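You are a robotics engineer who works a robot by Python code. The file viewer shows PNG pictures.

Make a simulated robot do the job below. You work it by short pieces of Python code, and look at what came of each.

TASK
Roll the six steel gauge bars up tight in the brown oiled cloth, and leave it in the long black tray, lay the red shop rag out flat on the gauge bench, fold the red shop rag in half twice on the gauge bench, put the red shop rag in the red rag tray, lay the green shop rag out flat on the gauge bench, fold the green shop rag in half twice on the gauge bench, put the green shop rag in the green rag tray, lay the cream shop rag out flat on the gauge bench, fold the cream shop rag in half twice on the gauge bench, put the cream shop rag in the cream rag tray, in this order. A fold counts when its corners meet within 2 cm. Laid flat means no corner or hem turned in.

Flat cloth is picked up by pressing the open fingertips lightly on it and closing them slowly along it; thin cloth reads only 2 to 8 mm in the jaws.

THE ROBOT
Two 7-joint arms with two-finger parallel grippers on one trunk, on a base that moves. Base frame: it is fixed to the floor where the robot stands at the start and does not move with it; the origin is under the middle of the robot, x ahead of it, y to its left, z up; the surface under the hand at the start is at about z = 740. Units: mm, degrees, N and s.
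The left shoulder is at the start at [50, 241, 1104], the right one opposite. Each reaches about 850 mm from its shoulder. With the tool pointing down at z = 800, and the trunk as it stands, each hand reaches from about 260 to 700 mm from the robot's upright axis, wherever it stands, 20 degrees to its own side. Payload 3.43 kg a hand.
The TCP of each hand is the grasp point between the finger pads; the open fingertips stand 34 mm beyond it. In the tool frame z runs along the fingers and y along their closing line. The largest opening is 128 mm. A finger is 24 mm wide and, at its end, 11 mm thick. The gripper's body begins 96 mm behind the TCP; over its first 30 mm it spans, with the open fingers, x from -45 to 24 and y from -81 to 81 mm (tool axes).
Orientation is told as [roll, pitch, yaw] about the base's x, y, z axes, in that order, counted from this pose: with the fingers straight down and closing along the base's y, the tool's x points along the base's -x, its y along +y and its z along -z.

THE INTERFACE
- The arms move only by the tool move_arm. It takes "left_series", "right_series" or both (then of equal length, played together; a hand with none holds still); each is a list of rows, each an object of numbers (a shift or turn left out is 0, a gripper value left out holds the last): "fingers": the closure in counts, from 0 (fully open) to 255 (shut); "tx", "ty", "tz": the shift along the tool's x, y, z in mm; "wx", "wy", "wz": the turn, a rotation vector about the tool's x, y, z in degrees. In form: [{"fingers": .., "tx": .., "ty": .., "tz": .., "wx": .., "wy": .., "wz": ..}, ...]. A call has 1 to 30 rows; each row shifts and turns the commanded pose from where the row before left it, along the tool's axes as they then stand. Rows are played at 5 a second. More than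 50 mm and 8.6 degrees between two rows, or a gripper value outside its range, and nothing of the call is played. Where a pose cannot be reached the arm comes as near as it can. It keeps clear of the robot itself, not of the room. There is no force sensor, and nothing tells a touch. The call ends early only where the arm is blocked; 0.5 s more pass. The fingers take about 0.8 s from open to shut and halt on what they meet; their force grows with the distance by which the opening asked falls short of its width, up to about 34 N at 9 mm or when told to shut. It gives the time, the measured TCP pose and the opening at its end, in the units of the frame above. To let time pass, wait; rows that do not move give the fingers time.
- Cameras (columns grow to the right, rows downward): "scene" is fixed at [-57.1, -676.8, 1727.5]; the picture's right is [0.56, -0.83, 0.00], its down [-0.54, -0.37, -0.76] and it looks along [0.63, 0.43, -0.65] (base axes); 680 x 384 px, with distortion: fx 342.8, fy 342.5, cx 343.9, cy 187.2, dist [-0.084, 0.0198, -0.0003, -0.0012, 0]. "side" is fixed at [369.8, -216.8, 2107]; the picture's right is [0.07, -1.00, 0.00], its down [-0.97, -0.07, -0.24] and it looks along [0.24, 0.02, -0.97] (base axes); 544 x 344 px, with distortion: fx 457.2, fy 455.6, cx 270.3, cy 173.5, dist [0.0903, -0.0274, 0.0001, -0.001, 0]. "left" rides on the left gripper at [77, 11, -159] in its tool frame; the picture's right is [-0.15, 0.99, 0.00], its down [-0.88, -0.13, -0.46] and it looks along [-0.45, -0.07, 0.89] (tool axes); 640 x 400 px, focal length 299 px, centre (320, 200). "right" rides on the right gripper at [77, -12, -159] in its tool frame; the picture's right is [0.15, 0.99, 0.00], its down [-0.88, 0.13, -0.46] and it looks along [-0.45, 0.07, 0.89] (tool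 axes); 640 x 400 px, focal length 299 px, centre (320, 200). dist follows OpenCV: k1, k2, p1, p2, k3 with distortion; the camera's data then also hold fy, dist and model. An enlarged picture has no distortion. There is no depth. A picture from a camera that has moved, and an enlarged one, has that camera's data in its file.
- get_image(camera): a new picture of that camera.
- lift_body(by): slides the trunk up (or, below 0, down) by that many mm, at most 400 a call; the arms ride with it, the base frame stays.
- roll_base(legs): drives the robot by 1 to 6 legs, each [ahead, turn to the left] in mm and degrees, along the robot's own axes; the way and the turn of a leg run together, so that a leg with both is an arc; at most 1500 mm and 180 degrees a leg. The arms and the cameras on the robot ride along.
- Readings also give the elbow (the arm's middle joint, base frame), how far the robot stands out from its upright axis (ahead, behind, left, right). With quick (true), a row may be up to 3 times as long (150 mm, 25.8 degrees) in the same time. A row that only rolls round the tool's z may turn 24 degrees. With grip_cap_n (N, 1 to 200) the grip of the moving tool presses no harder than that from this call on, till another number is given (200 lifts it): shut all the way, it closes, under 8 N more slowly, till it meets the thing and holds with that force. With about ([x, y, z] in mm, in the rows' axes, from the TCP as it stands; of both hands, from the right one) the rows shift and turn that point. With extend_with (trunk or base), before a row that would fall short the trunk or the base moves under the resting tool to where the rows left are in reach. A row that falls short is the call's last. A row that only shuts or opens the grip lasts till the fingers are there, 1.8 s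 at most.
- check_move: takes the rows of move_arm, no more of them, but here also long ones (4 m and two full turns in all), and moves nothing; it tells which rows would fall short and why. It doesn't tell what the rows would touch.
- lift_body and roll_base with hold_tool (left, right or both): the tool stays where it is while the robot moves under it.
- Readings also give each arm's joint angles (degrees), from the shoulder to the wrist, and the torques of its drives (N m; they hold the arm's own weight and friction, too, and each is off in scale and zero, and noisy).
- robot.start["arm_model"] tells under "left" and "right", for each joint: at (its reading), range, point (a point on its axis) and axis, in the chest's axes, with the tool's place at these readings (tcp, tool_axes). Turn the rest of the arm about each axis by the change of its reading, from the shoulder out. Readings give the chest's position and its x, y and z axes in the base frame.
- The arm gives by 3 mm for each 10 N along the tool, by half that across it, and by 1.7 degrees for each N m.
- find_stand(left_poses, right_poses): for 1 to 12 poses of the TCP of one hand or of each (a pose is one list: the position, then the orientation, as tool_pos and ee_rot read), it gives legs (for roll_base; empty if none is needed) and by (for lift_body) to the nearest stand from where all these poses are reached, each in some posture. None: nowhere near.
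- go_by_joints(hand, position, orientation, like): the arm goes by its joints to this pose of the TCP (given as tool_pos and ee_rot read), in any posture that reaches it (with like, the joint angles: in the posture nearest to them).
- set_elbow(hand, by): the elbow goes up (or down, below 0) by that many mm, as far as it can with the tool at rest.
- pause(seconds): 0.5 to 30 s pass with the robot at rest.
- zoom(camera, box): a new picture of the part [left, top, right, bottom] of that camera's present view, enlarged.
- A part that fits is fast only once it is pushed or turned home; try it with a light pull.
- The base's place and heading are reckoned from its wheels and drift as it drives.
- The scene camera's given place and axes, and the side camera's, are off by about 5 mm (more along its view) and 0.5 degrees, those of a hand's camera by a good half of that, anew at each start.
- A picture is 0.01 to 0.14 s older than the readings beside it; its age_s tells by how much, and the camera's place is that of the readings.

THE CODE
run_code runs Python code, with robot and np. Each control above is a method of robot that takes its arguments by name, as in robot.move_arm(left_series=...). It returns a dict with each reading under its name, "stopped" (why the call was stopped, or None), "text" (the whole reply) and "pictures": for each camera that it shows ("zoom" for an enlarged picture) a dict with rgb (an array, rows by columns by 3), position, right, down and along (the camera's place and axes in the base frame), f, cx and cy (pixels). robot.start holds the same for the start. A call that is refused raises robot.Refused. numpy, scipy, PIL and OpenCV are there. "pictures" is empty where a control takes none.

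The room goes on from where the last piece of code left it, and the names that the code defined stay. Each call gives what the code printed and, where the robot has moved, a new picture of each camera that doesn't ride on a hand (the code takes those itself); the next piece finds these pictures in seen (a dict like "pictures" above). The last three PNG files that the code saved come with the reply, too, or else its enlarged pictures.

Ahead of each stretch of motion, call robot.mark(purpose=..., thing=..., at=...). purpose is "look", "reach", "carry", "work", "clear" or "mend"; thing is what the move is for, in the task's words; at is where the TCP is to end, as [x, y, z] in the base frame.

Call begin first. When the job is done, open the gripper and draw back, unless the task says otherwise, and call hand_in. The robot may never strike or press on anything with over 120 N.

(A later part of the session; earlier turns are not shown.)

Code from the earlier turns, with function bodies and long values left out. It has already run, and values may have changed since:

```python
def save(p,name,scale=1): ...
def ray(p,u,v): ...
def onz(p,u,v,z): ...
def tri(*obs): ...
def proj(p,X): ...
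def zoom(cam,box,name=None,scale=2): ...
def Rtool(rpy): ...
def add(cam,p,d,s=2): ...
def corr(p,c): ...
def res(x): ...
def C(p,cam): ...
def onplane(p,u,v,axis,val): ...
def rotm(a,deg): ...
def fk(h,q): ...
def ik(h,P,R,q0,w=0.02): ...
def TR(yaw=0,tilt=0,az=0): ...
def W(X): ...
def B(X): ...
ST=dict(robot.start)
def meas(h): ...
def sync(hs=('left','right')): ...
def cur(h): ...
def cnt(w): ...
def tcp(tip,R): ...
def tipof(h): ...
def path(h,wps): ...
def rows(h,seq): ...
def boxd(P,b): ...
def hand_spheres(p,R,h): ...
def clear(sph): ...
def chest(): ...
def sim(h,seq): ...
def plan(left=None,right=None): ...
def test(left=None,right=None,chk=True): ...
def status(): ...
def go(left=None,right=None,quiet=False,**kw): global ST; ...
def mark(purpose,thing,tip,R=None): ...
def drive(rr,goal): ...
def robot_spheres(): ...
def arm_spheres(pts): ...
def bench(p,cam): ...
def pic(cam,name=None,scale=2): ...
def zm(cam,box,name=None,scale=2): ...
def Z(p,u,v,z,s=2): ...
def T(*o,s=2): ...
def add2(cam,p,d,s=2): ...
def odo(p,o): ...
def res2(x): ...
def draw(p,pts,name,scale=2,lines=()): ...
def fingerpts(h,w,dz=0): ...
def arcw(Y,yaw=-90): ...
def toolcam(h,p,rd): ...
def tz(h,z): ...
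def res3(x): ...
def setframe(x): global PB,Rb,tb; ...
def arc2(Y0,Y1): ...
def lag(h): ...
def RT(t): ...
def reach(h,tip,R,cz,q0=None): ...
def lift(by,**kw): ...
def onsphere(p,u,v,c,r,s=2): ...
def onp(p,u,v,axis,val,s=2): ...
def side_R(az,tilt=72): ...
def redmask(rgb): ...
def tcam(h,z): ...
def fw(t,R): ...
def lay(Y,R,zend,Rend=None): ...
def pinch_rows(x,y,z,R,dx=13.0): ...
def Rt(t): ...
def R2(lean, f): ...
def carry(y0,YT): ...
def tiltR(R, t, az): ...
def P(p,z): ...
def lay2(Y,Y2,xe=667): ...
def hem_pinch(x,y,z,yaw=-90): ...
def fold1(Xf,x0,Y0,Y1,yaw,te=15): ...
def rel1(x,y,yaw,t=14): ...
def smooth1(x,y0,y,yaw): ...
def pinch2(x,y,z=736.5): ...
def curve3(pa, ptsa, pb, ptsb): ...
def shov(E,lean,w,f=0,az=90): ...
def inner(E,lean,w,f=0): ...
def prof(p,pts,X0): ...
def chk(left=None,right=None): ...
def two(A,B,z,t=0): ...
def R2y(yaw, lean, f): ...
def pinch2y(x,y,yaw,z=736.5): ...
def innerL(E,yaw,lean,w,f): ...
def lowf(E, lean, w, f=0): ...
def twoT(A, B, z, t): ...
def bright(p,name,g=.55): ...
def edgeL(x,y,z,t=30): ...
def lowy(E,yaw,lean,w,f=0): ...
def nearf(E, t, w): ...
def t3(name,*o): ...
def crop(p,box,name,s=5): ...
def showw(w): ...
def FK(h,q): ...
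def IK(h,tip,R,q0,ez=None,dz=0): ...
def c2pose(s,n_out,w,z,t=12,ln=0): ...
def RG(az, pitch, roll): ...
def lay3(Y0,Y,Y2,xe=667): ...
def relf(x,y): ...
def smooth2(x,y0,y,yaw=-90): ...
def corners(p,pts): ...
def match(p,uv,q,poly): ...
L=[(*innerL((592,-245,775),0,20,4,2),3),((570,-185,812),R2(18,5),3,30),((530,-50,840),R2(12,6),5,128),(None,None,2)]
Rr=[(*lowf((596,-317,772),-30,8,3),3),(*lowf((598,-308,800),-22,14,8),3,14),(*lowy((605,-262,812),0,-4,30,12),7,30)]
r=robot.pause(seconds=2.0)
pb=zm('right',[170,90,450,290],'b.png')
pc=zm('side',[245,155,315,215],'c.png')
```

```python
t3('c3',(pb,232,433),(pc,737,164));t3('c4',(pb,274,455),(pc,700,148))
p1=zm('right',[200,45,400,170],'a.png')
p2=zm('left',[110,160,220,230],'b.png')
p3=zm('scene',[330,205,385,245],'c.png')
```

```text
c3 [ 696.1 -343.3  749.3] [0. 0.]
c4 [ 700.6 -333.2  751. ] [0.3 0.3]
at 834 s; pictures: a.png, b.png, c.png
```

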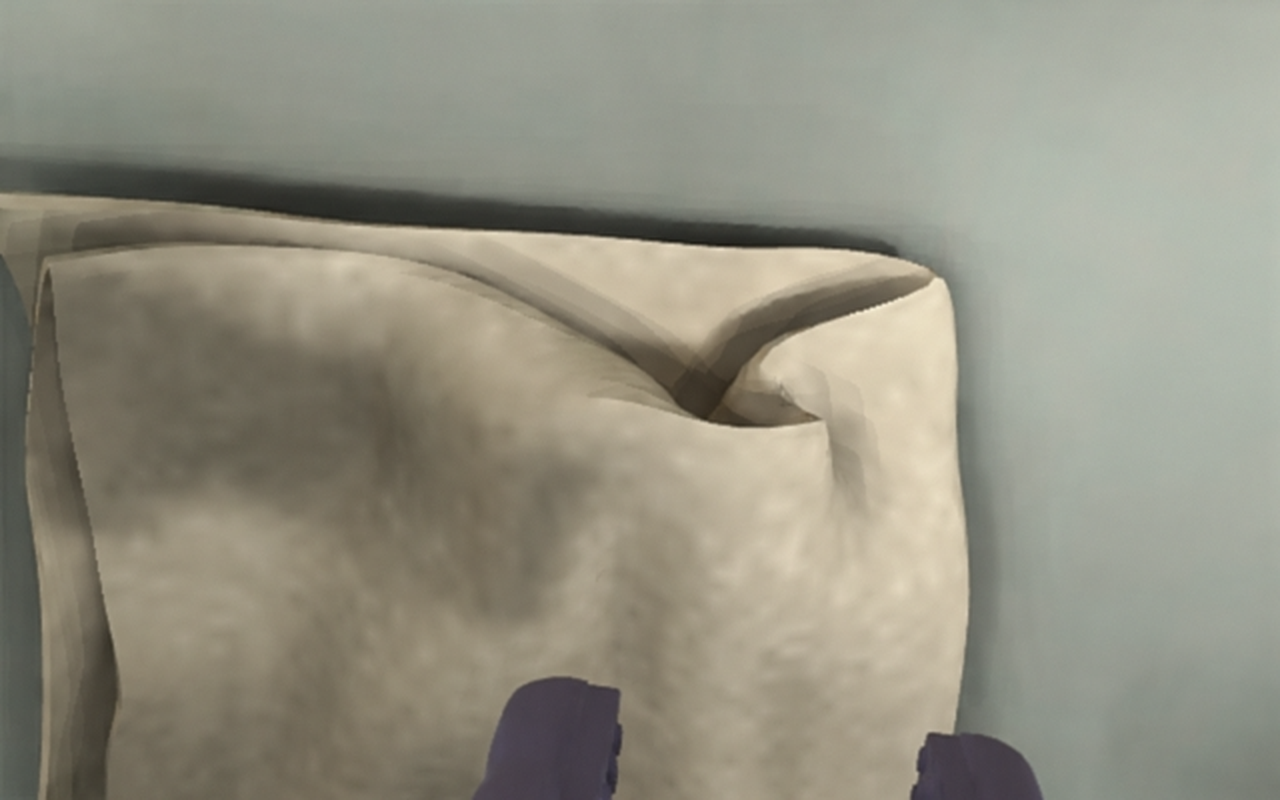

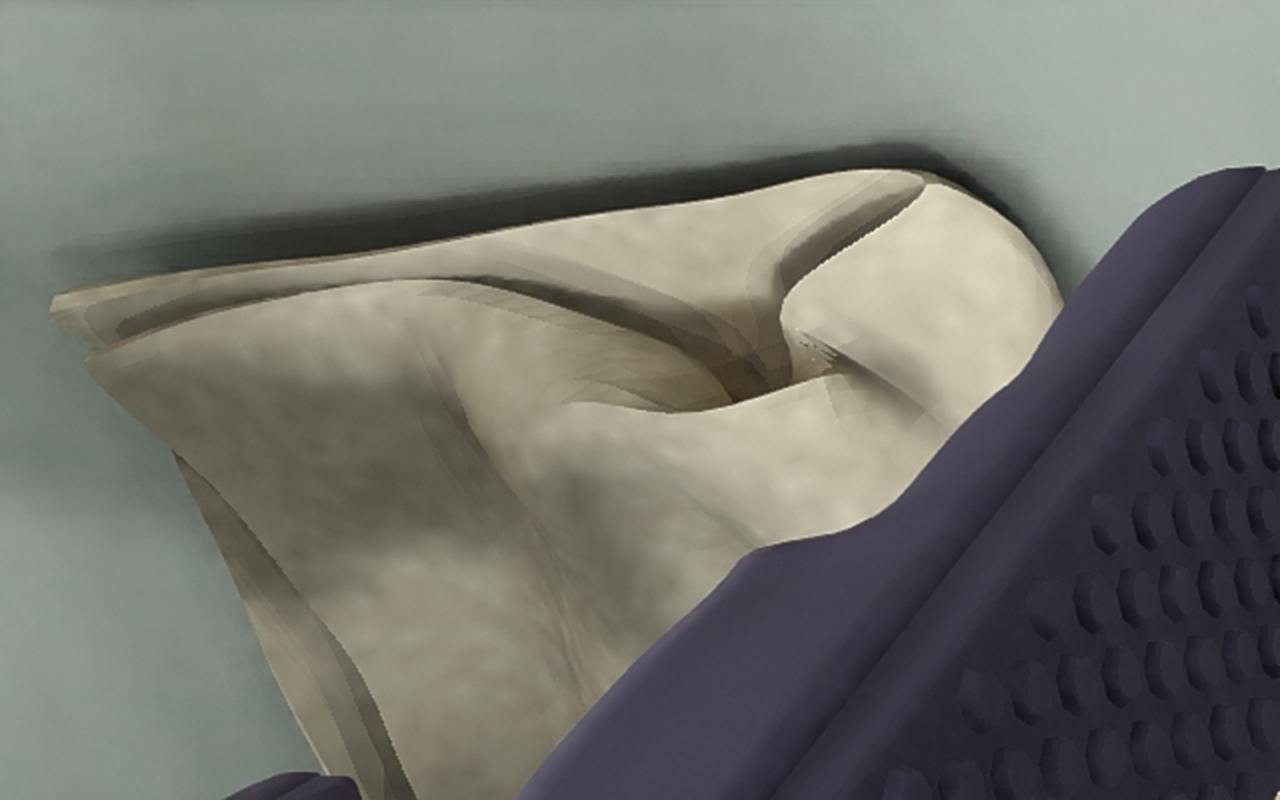

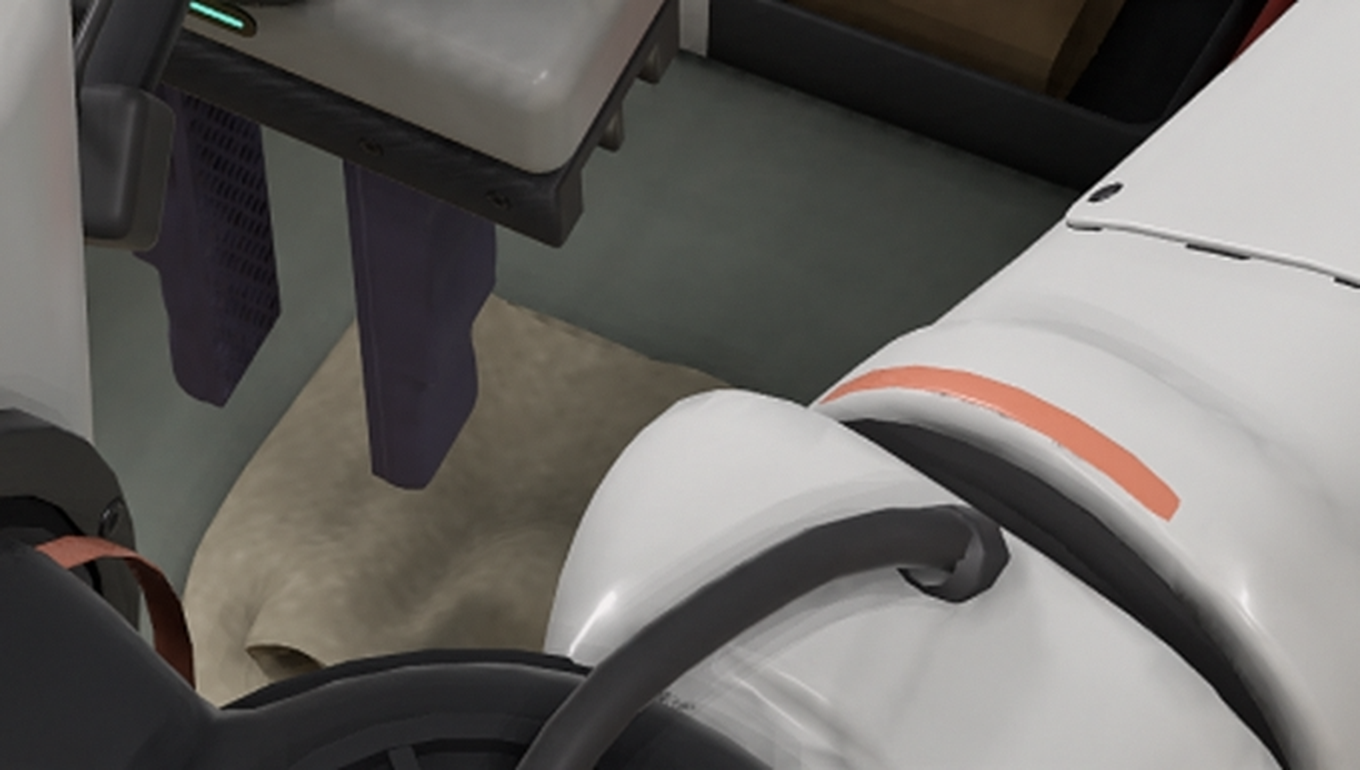

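```python
t3('near top',(p1,45,260),(p2,86,360));t3('kink',(p1,822,420),(p2,838,375));t3('end',(p1,937,277),(p2,925,180))
for uv in [(955,330),(960,480),(968,600),(958,725)]: print(Z(p1,*uv,749).round(1))
for uv in [(257,200),(255,260),(258,350)]: print(Z(pc,*uv,748).round(1))
print('low near',Z(pc,750,603,756).round(1),Z(p2,50,305,756).round(1))
p4=zm('side',[325,175,405,245],'a.png')
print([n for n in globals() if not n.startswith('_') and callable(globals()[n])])
```

```text
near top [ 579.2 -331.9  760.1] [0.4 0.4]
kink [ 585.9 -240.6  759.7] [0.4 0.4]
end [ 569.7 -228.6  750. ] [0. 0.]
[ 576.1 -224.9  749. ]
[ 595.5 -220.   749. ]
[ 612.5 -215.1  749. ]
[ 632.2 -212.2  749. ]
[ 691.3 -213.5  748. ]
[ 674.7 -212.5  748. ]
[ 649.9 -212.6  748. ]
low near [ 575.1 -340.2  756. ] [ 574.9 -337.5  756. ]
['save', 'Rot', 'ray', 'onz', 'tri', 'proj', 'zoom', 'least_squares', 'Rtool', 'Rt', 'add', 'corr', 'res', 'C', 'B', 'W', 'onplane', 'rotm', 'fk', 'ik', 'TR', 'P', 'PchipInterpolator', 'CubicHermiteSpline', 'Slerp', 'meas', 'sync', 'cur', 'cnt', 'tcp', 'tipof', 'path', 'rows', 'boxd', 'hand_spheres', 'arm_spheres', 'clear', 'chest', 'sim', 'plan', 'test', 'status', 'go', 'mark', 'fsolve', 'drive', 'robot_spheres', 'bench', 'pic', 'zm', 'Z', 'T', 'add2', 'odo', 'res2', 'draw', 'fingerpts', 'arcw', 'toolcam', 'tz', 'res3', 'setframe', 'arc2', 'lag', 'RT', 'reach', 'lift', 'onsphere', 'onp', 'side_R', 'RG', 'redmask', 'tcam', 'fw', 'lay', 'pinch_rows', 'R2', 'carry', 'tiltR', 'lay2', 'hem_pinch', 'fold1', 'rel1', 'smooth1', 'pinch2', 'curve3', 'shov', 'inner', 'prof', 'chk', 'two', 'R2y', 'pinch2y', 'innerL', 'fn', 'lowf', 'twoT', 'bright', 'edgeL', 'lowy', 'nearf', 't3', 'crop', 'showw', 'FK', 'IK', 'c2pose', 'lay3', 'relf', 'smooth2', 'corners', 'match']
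at 834 s; pictures: a.png
```

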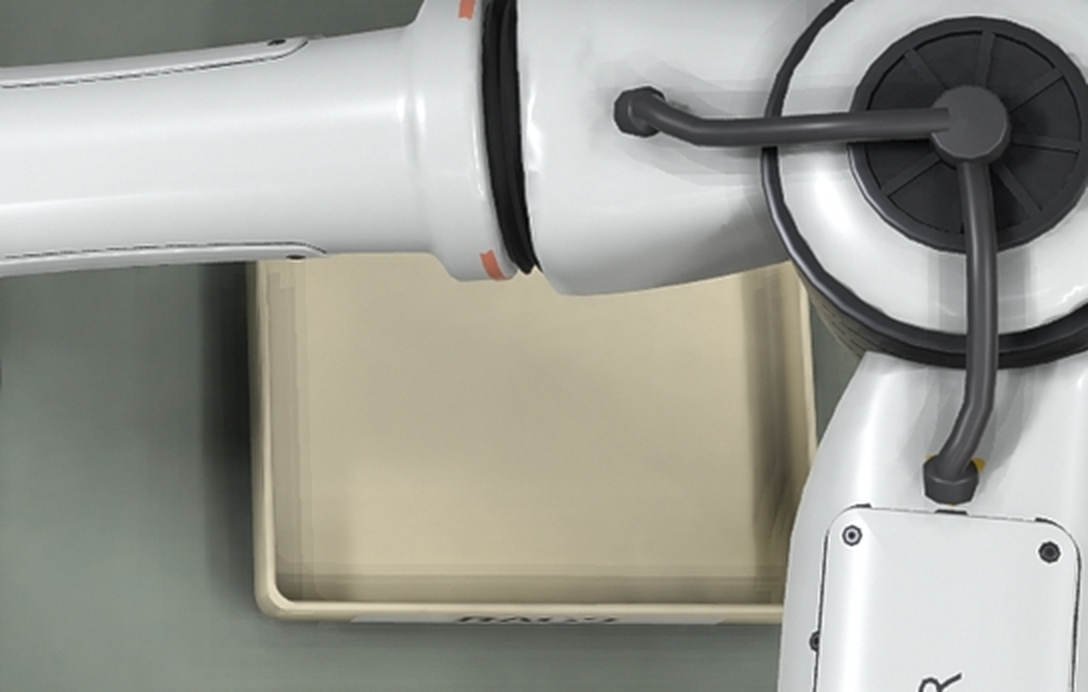

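```python
Rr=[(*lowy((628,-238,778),0,2,30,5),4),(*lowy((634,-234,758),0,4,30,1),3),(*lowy((634,-234,741.3),0,4,30,0),4)]
test(None,Rr)
```

```text
sim right ik err 0.0 clearance (14, 'shelf', 26, 4) q end [  80.   -2. -110.   67.  -93.   72. -110.] j4 67.0 99.0 |j6| 72.0 |j7| 110.0
  right 11 rows, max step 15.2 mm 2.3 deg
  hand-hand gap (83, 1)
   every row is in reach
at 834 s; pictures: scene, side
```

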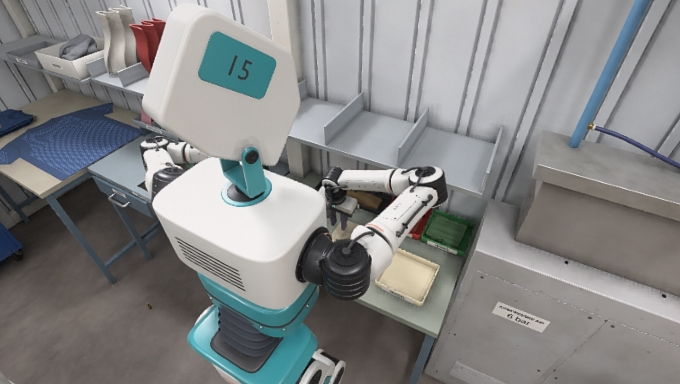

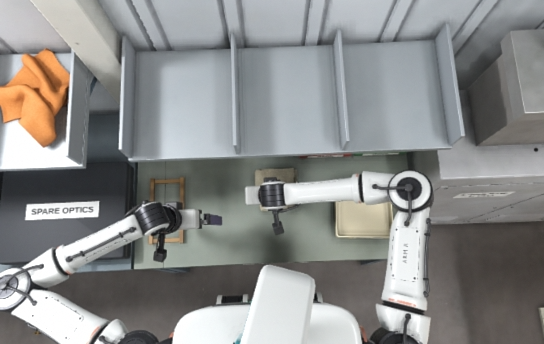

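```python
Rr=[(*lowy((626,-238,778),0,2,30,9),4),(*lowy((634,-234,758),0,4,30,4),3),(*lowy((634,-234,741.3),0,4,30,1),4)]
test(None,Rr)
mark('reach','cream shop rag',*lowy((634,-234,741.3),0,4,30,1))
go(None,Rr)
pb=zm('right',[170,90,450,290],'b.png')
pa=zm('left',[110,160,250,290],'a.png')
```

```text
sim right ik err 0.0 clearance (20, 'shelf', 26, 6) q end [  81.   -2. -111.   68.  -94.   71. -108.] j4 68.0 100.0 |j6| 71.0 |j7| 108.0
  right 11 rows, max step 14.7 mm 1.8 deg
  hand-hand gap (80, 1)
   every row is in reach
t 836.6
left tip [528.2 -47.7 841.5] err [-1.6  2.   1.6] 0.6deg w 127.7 elbow [ 356.  273. 1116.] q [ 63.  64. -77. 130.  74. -76.  65.]
right tip [ 635.4 -219.4  741.9] err [ 1.3 -0.2  1.6] 0.3deg w 30.3 elbow [ 519. -456. 1126.] q [  81.   -2. -111.   68.  -94.   72. -108.]
at 837 s; pictures: scene, side, b.png, a.png
```

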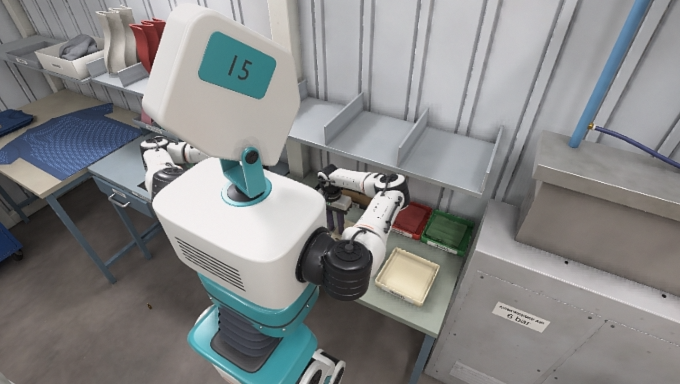

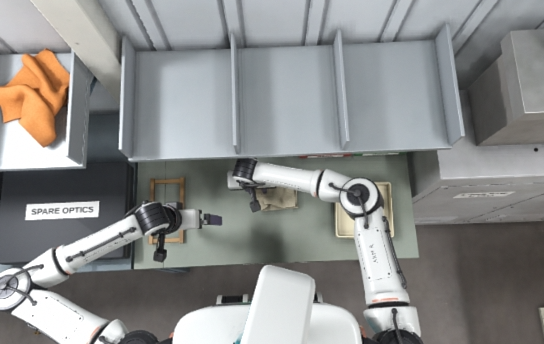

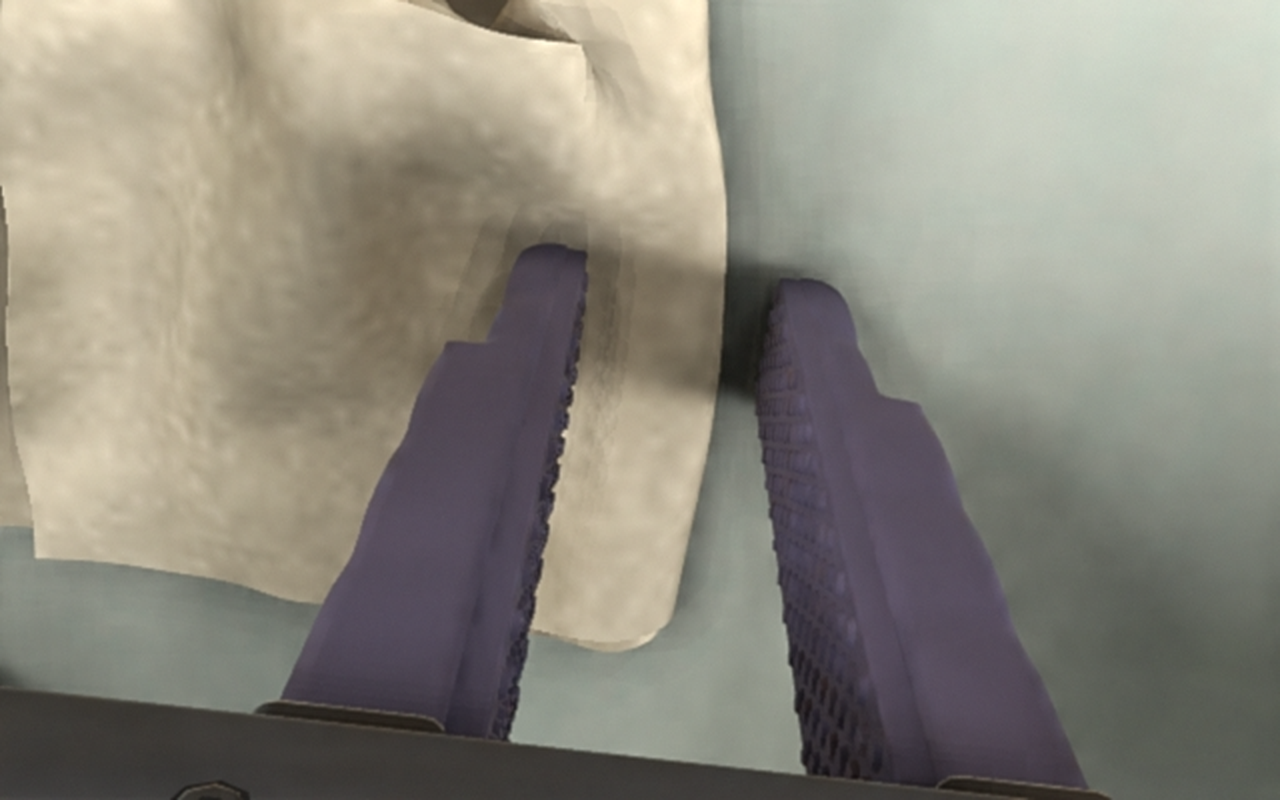

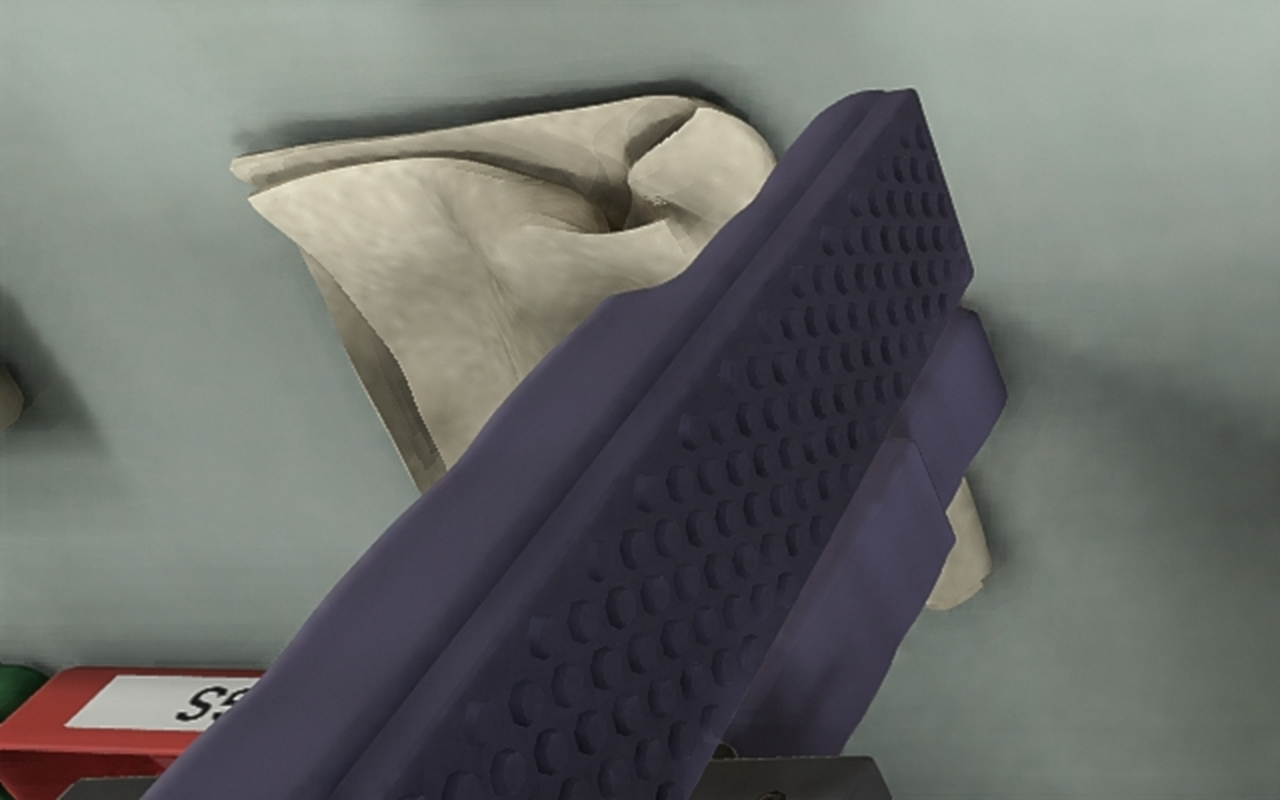

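```python
Rr=[(*lowy((634,-234,741),0,4,w,1),1,w) for w in (26,22,18,14,10)]+[(*lowy((634,-234,741),0,4,7,1),1,5),(*lowy((634,-234,742.5),0,4,6,1),1,0),(*lowy((634,-234,744),0,4,5,1),2,0),(None,None,1)]
mark('reach','cream shop rag',*lowy((634,-234,744),0,4,5,1))
go(None,Rr)
pb=zm('right',[150,70,450,290],'b.png')
pc=zm('side',[245,155,315,215],'c.png')
```

```text
t 838.7
left tip [528.3 -47.8 841.4] err [-1.5  1.9  1.5] 0.6deg w 127.7 elbow [ 356.  273. 1116.] q [ 63.  64. -77. 130.  74. -76.  65.]
right tip [ 634.1 -231.8  743.8] err [ 0.  -0.3  0. ] 0.4deg w 1.9 elbow [ 522. -466. 1126.] q [  81.    0. -111.   70.  -94.   71. -108.]
at 839 s; pictures: scene, side, b.png, c.png
```

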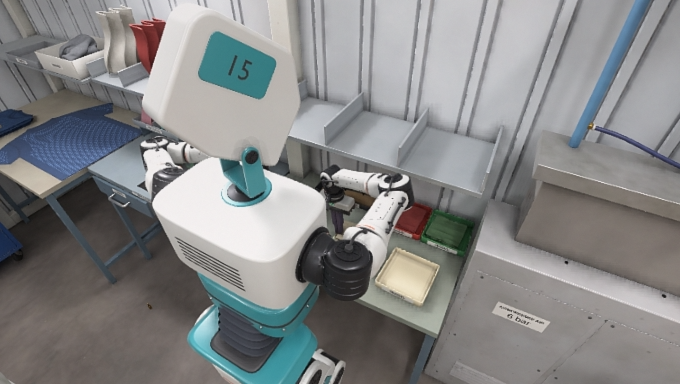

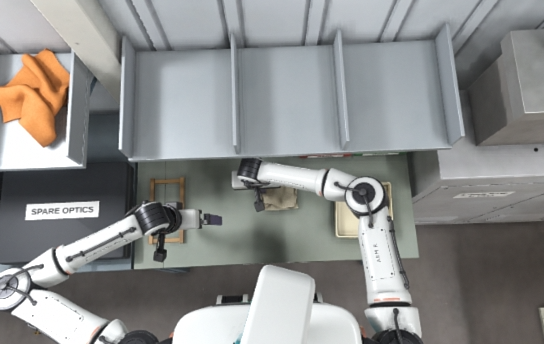

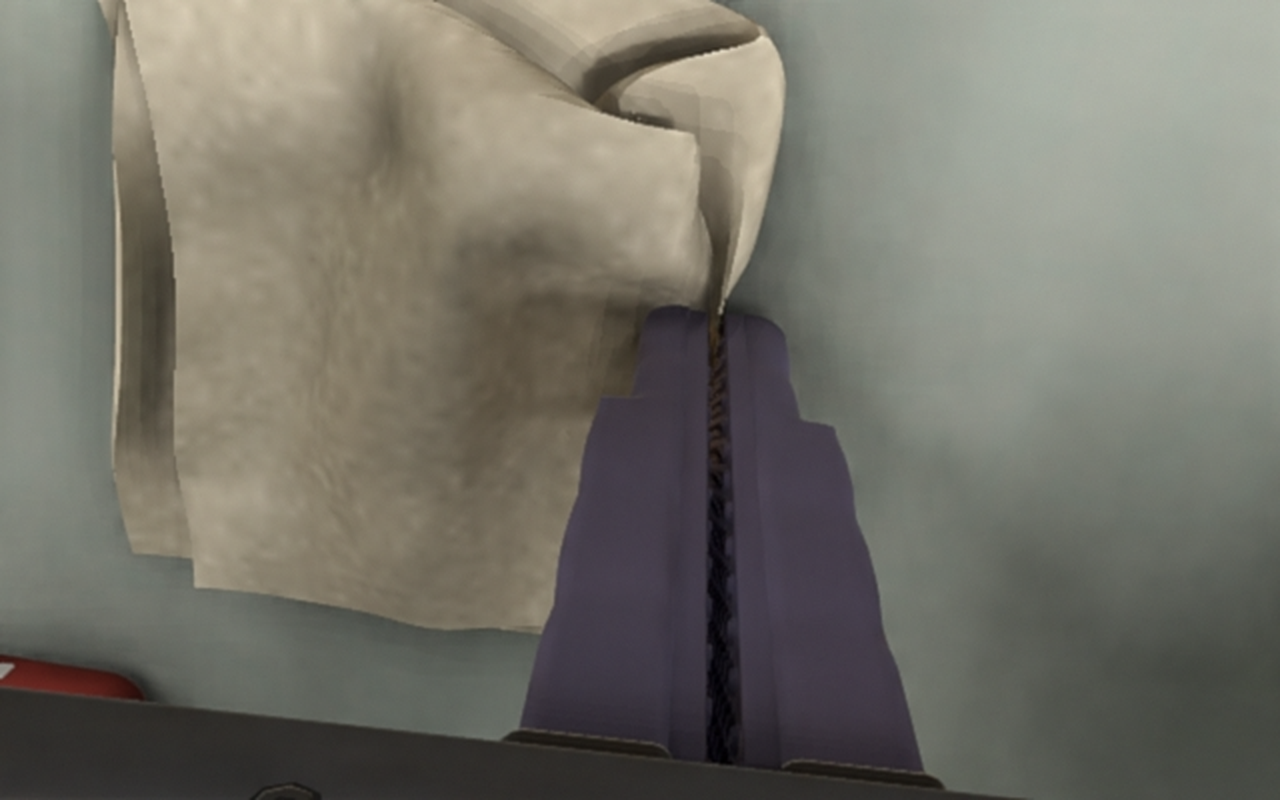

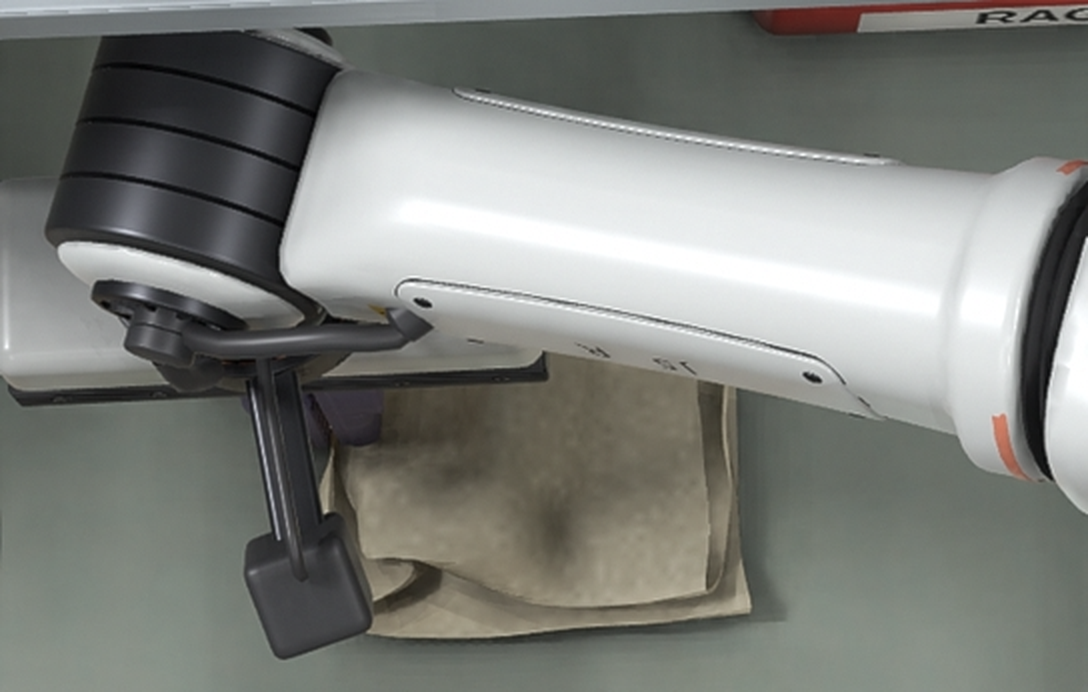

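```python
p1=zm('right',[280,110,360,190],'a.png')
p2=zm('left',[130,170,250,290],'b.png')
p3=zm('scene',[325,205,380,245],'c.png')
```

```text
at 839 s; pictures: a.png, b.png, c.png
```

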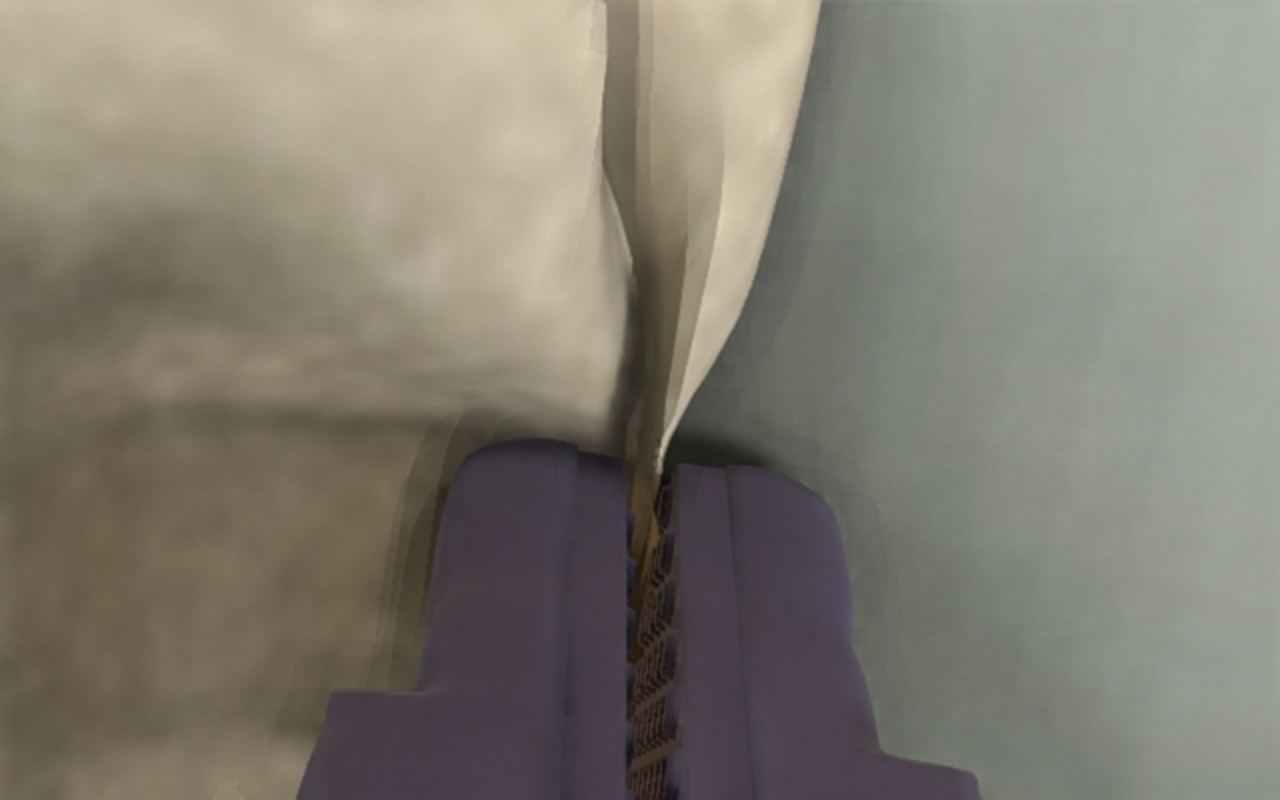

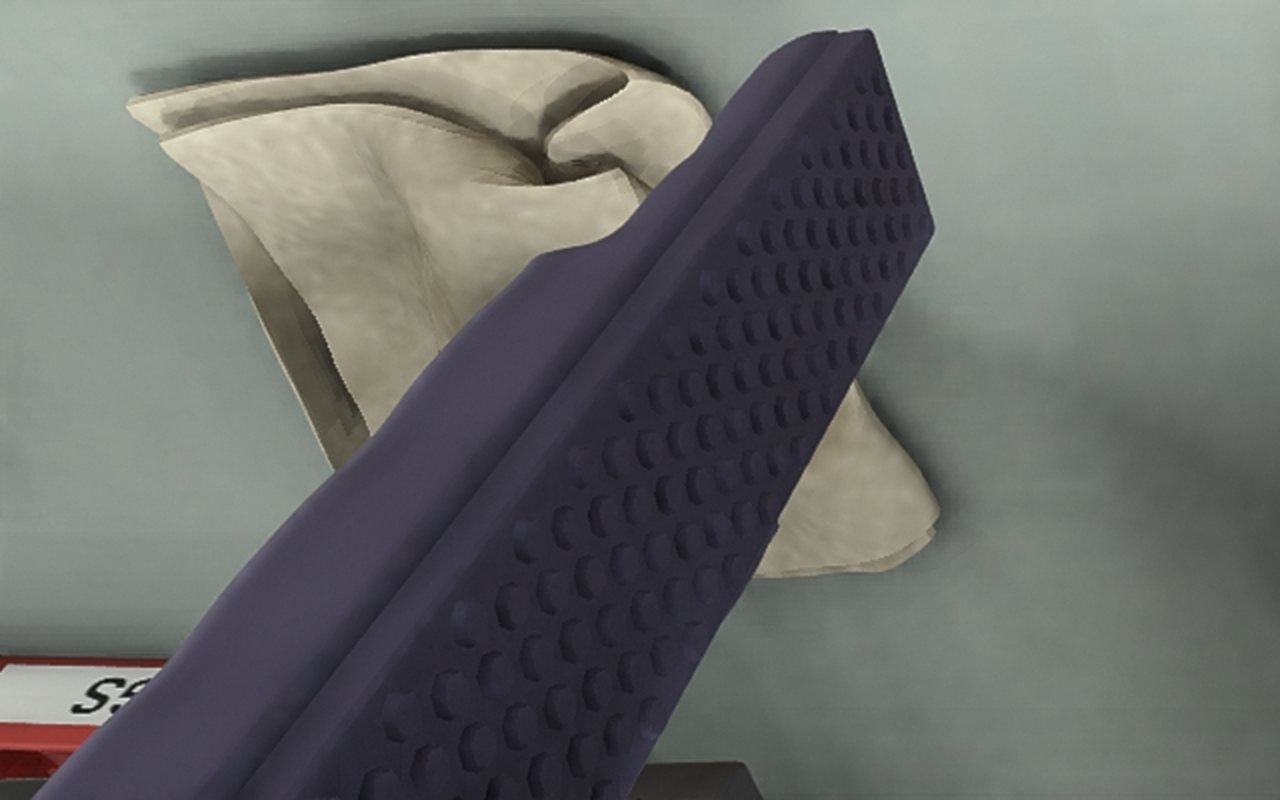

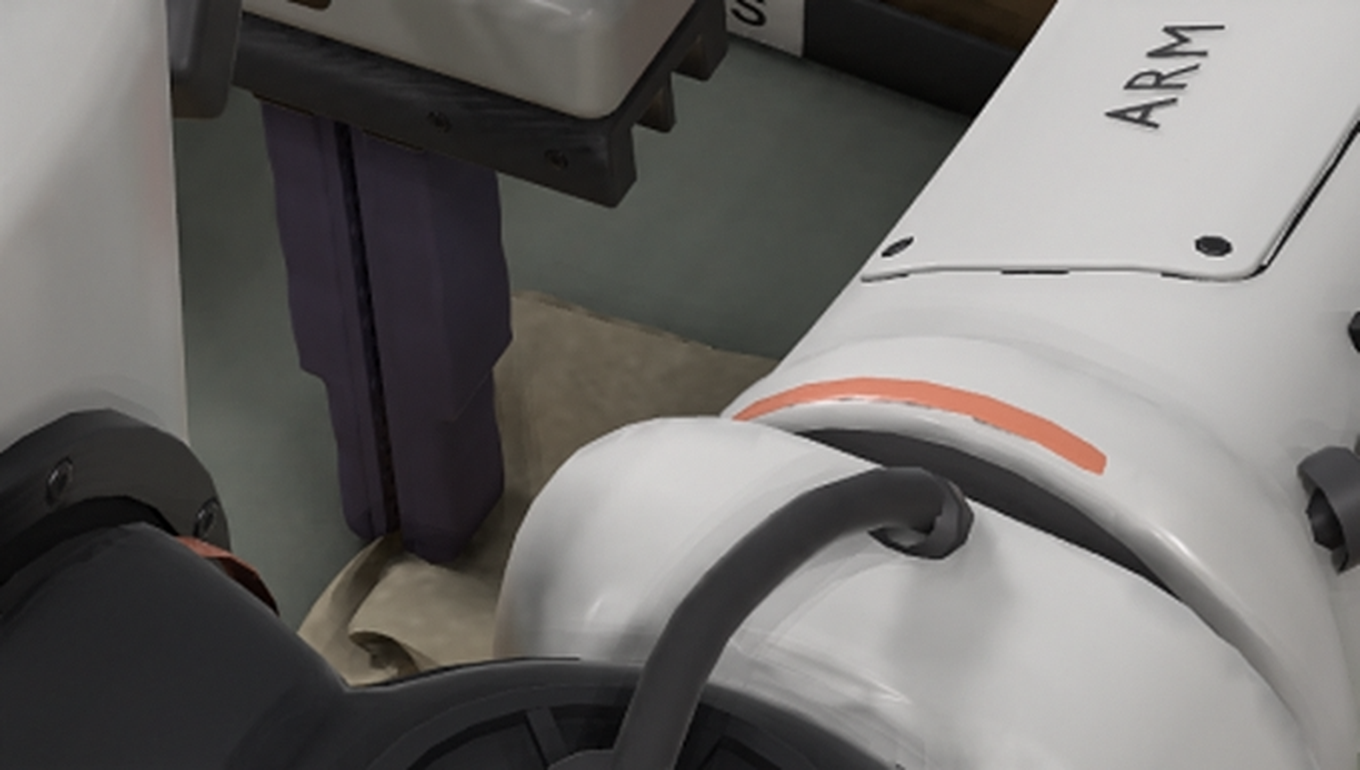

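```python
Rr=[((630,-233,760),R2(3,5),3),((620,-238,780),R2(2,9),2),((608,-245,800),R2(0,10),3)]
test(None,Rr)
mark('carry','cream shop rag',(560,-495,752),R2(0,0))
go(None,Rr)
pb=zm('right',[150,70,450,290],'b.png')
pa=zm('left',[80,140,260,300],'a.png')
pc=zm('side',[245,155,315,215],'c.png')
```

```text
sim right ik err 0.0 clearance (21, 'shelf', 25, 0) q end [  90.   11. -111.   97. -104.   69.  -90.] j4 73.0 97.0 |j6| 70.0 |j7| 106.0
  right 8 rows, max step 12.5 mm 2.1 deg
  hand-hand gap (83, 6)
   every row is in reach
t 840.7
left tip [528.3 -47.8 841.4] err [-1.5  1.9  1.5] 0.6deg w 127.7 elbow [ 356.  273. 1116.] q [ 63.  64. -77. 130.  74. -76.  65.]
right tip [ 608.9 -244.6  799.9] err [ 1.   0.8 -0.1] 0.5deg w 1.9 elbow [ 522. -521. 1175.] q [  90.   10. -111.   97. -103.   69.  -90.]
at 841 s; pictures: scene, side, b.png, a.png, c.png
```

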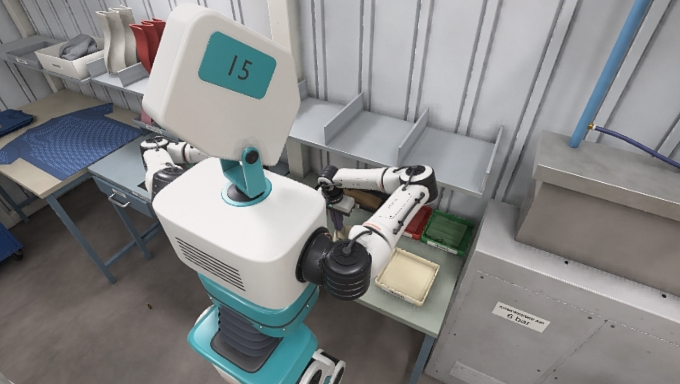

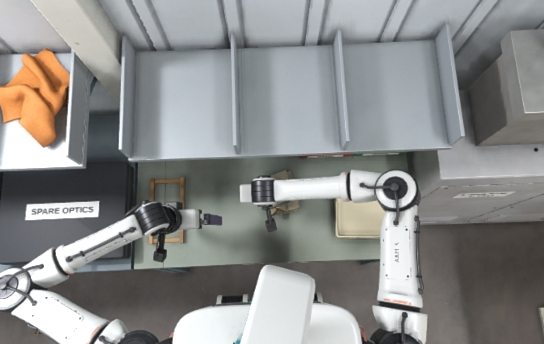

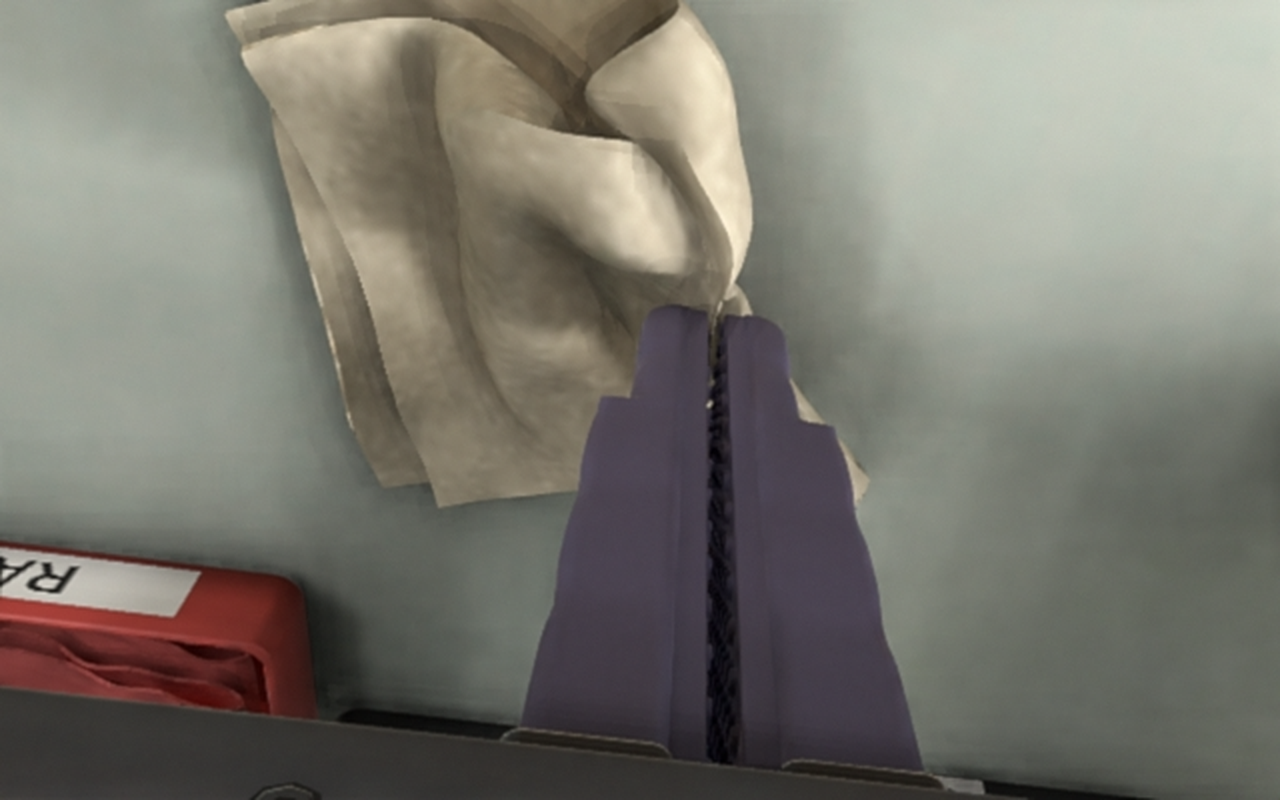

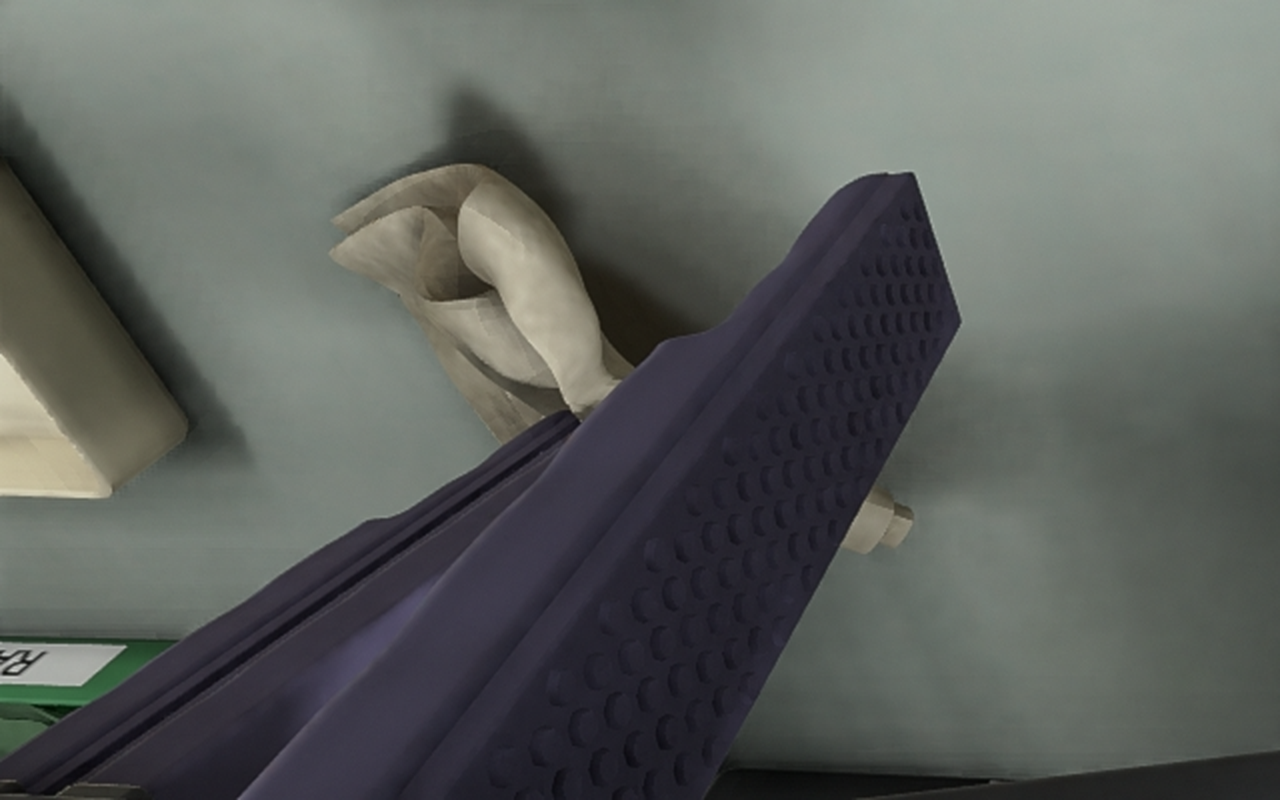

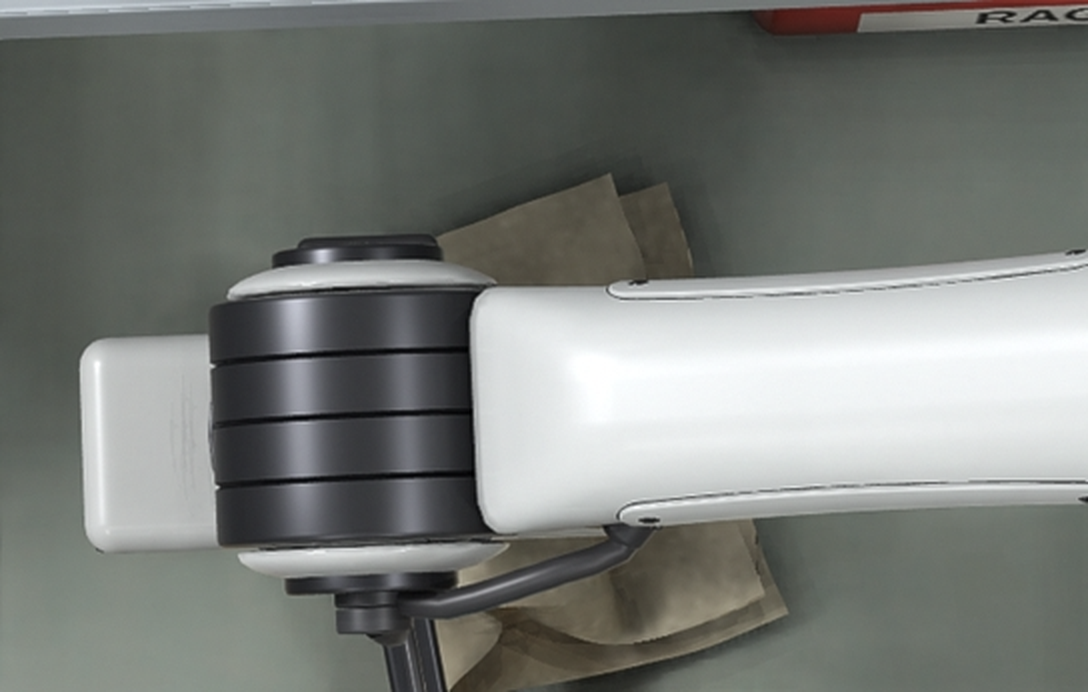

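```python
Rr=[((590,-262,835),R2(0,7),3),((572,-295,880),R2(0,3),3),((562,-350,912),R2(0,1),3),((560,-410,915),R2(0,0),4)]
test(None,Rr)
go(None,Rr)
pb=zm('right',[150,70,450,290],'b.png')
pa=pic('left','a.png')
pc=zm('scene',[360,190,440,270],'c.png')
```

```text
sim right ik err 0.0 clearance (31, 'shelf', 5, 11) q end [ 103.   44. -105.  117.  -84.   81. -109.] j4 98.0 117.0 |j6| 81.0 |j7| 109.0
  right 13 rows, max step 23.5 mm 1.3 deg
  hand-hand gap (82, 1)
   every row is in reach
t 843.8
left tip [528.4 -47.8 841. ] err [-1.4  1.9  1.1] 0.6deg w 127.7 elbow [ 356.  273. 1116.] q [ 63.  64. -77. 130.  73. -76.  65.]
right tip [ 560.6 -410.5  916.2] err [ 0.7 -0.2  1.2] 0.5deg w 1.9 elbow [ 450. -681. 1234.] q [ 103.   44. -104.  117.  -84.   82. -109.]
at 845 s; pictures: scene, side, b.png, a.png, c.png
```

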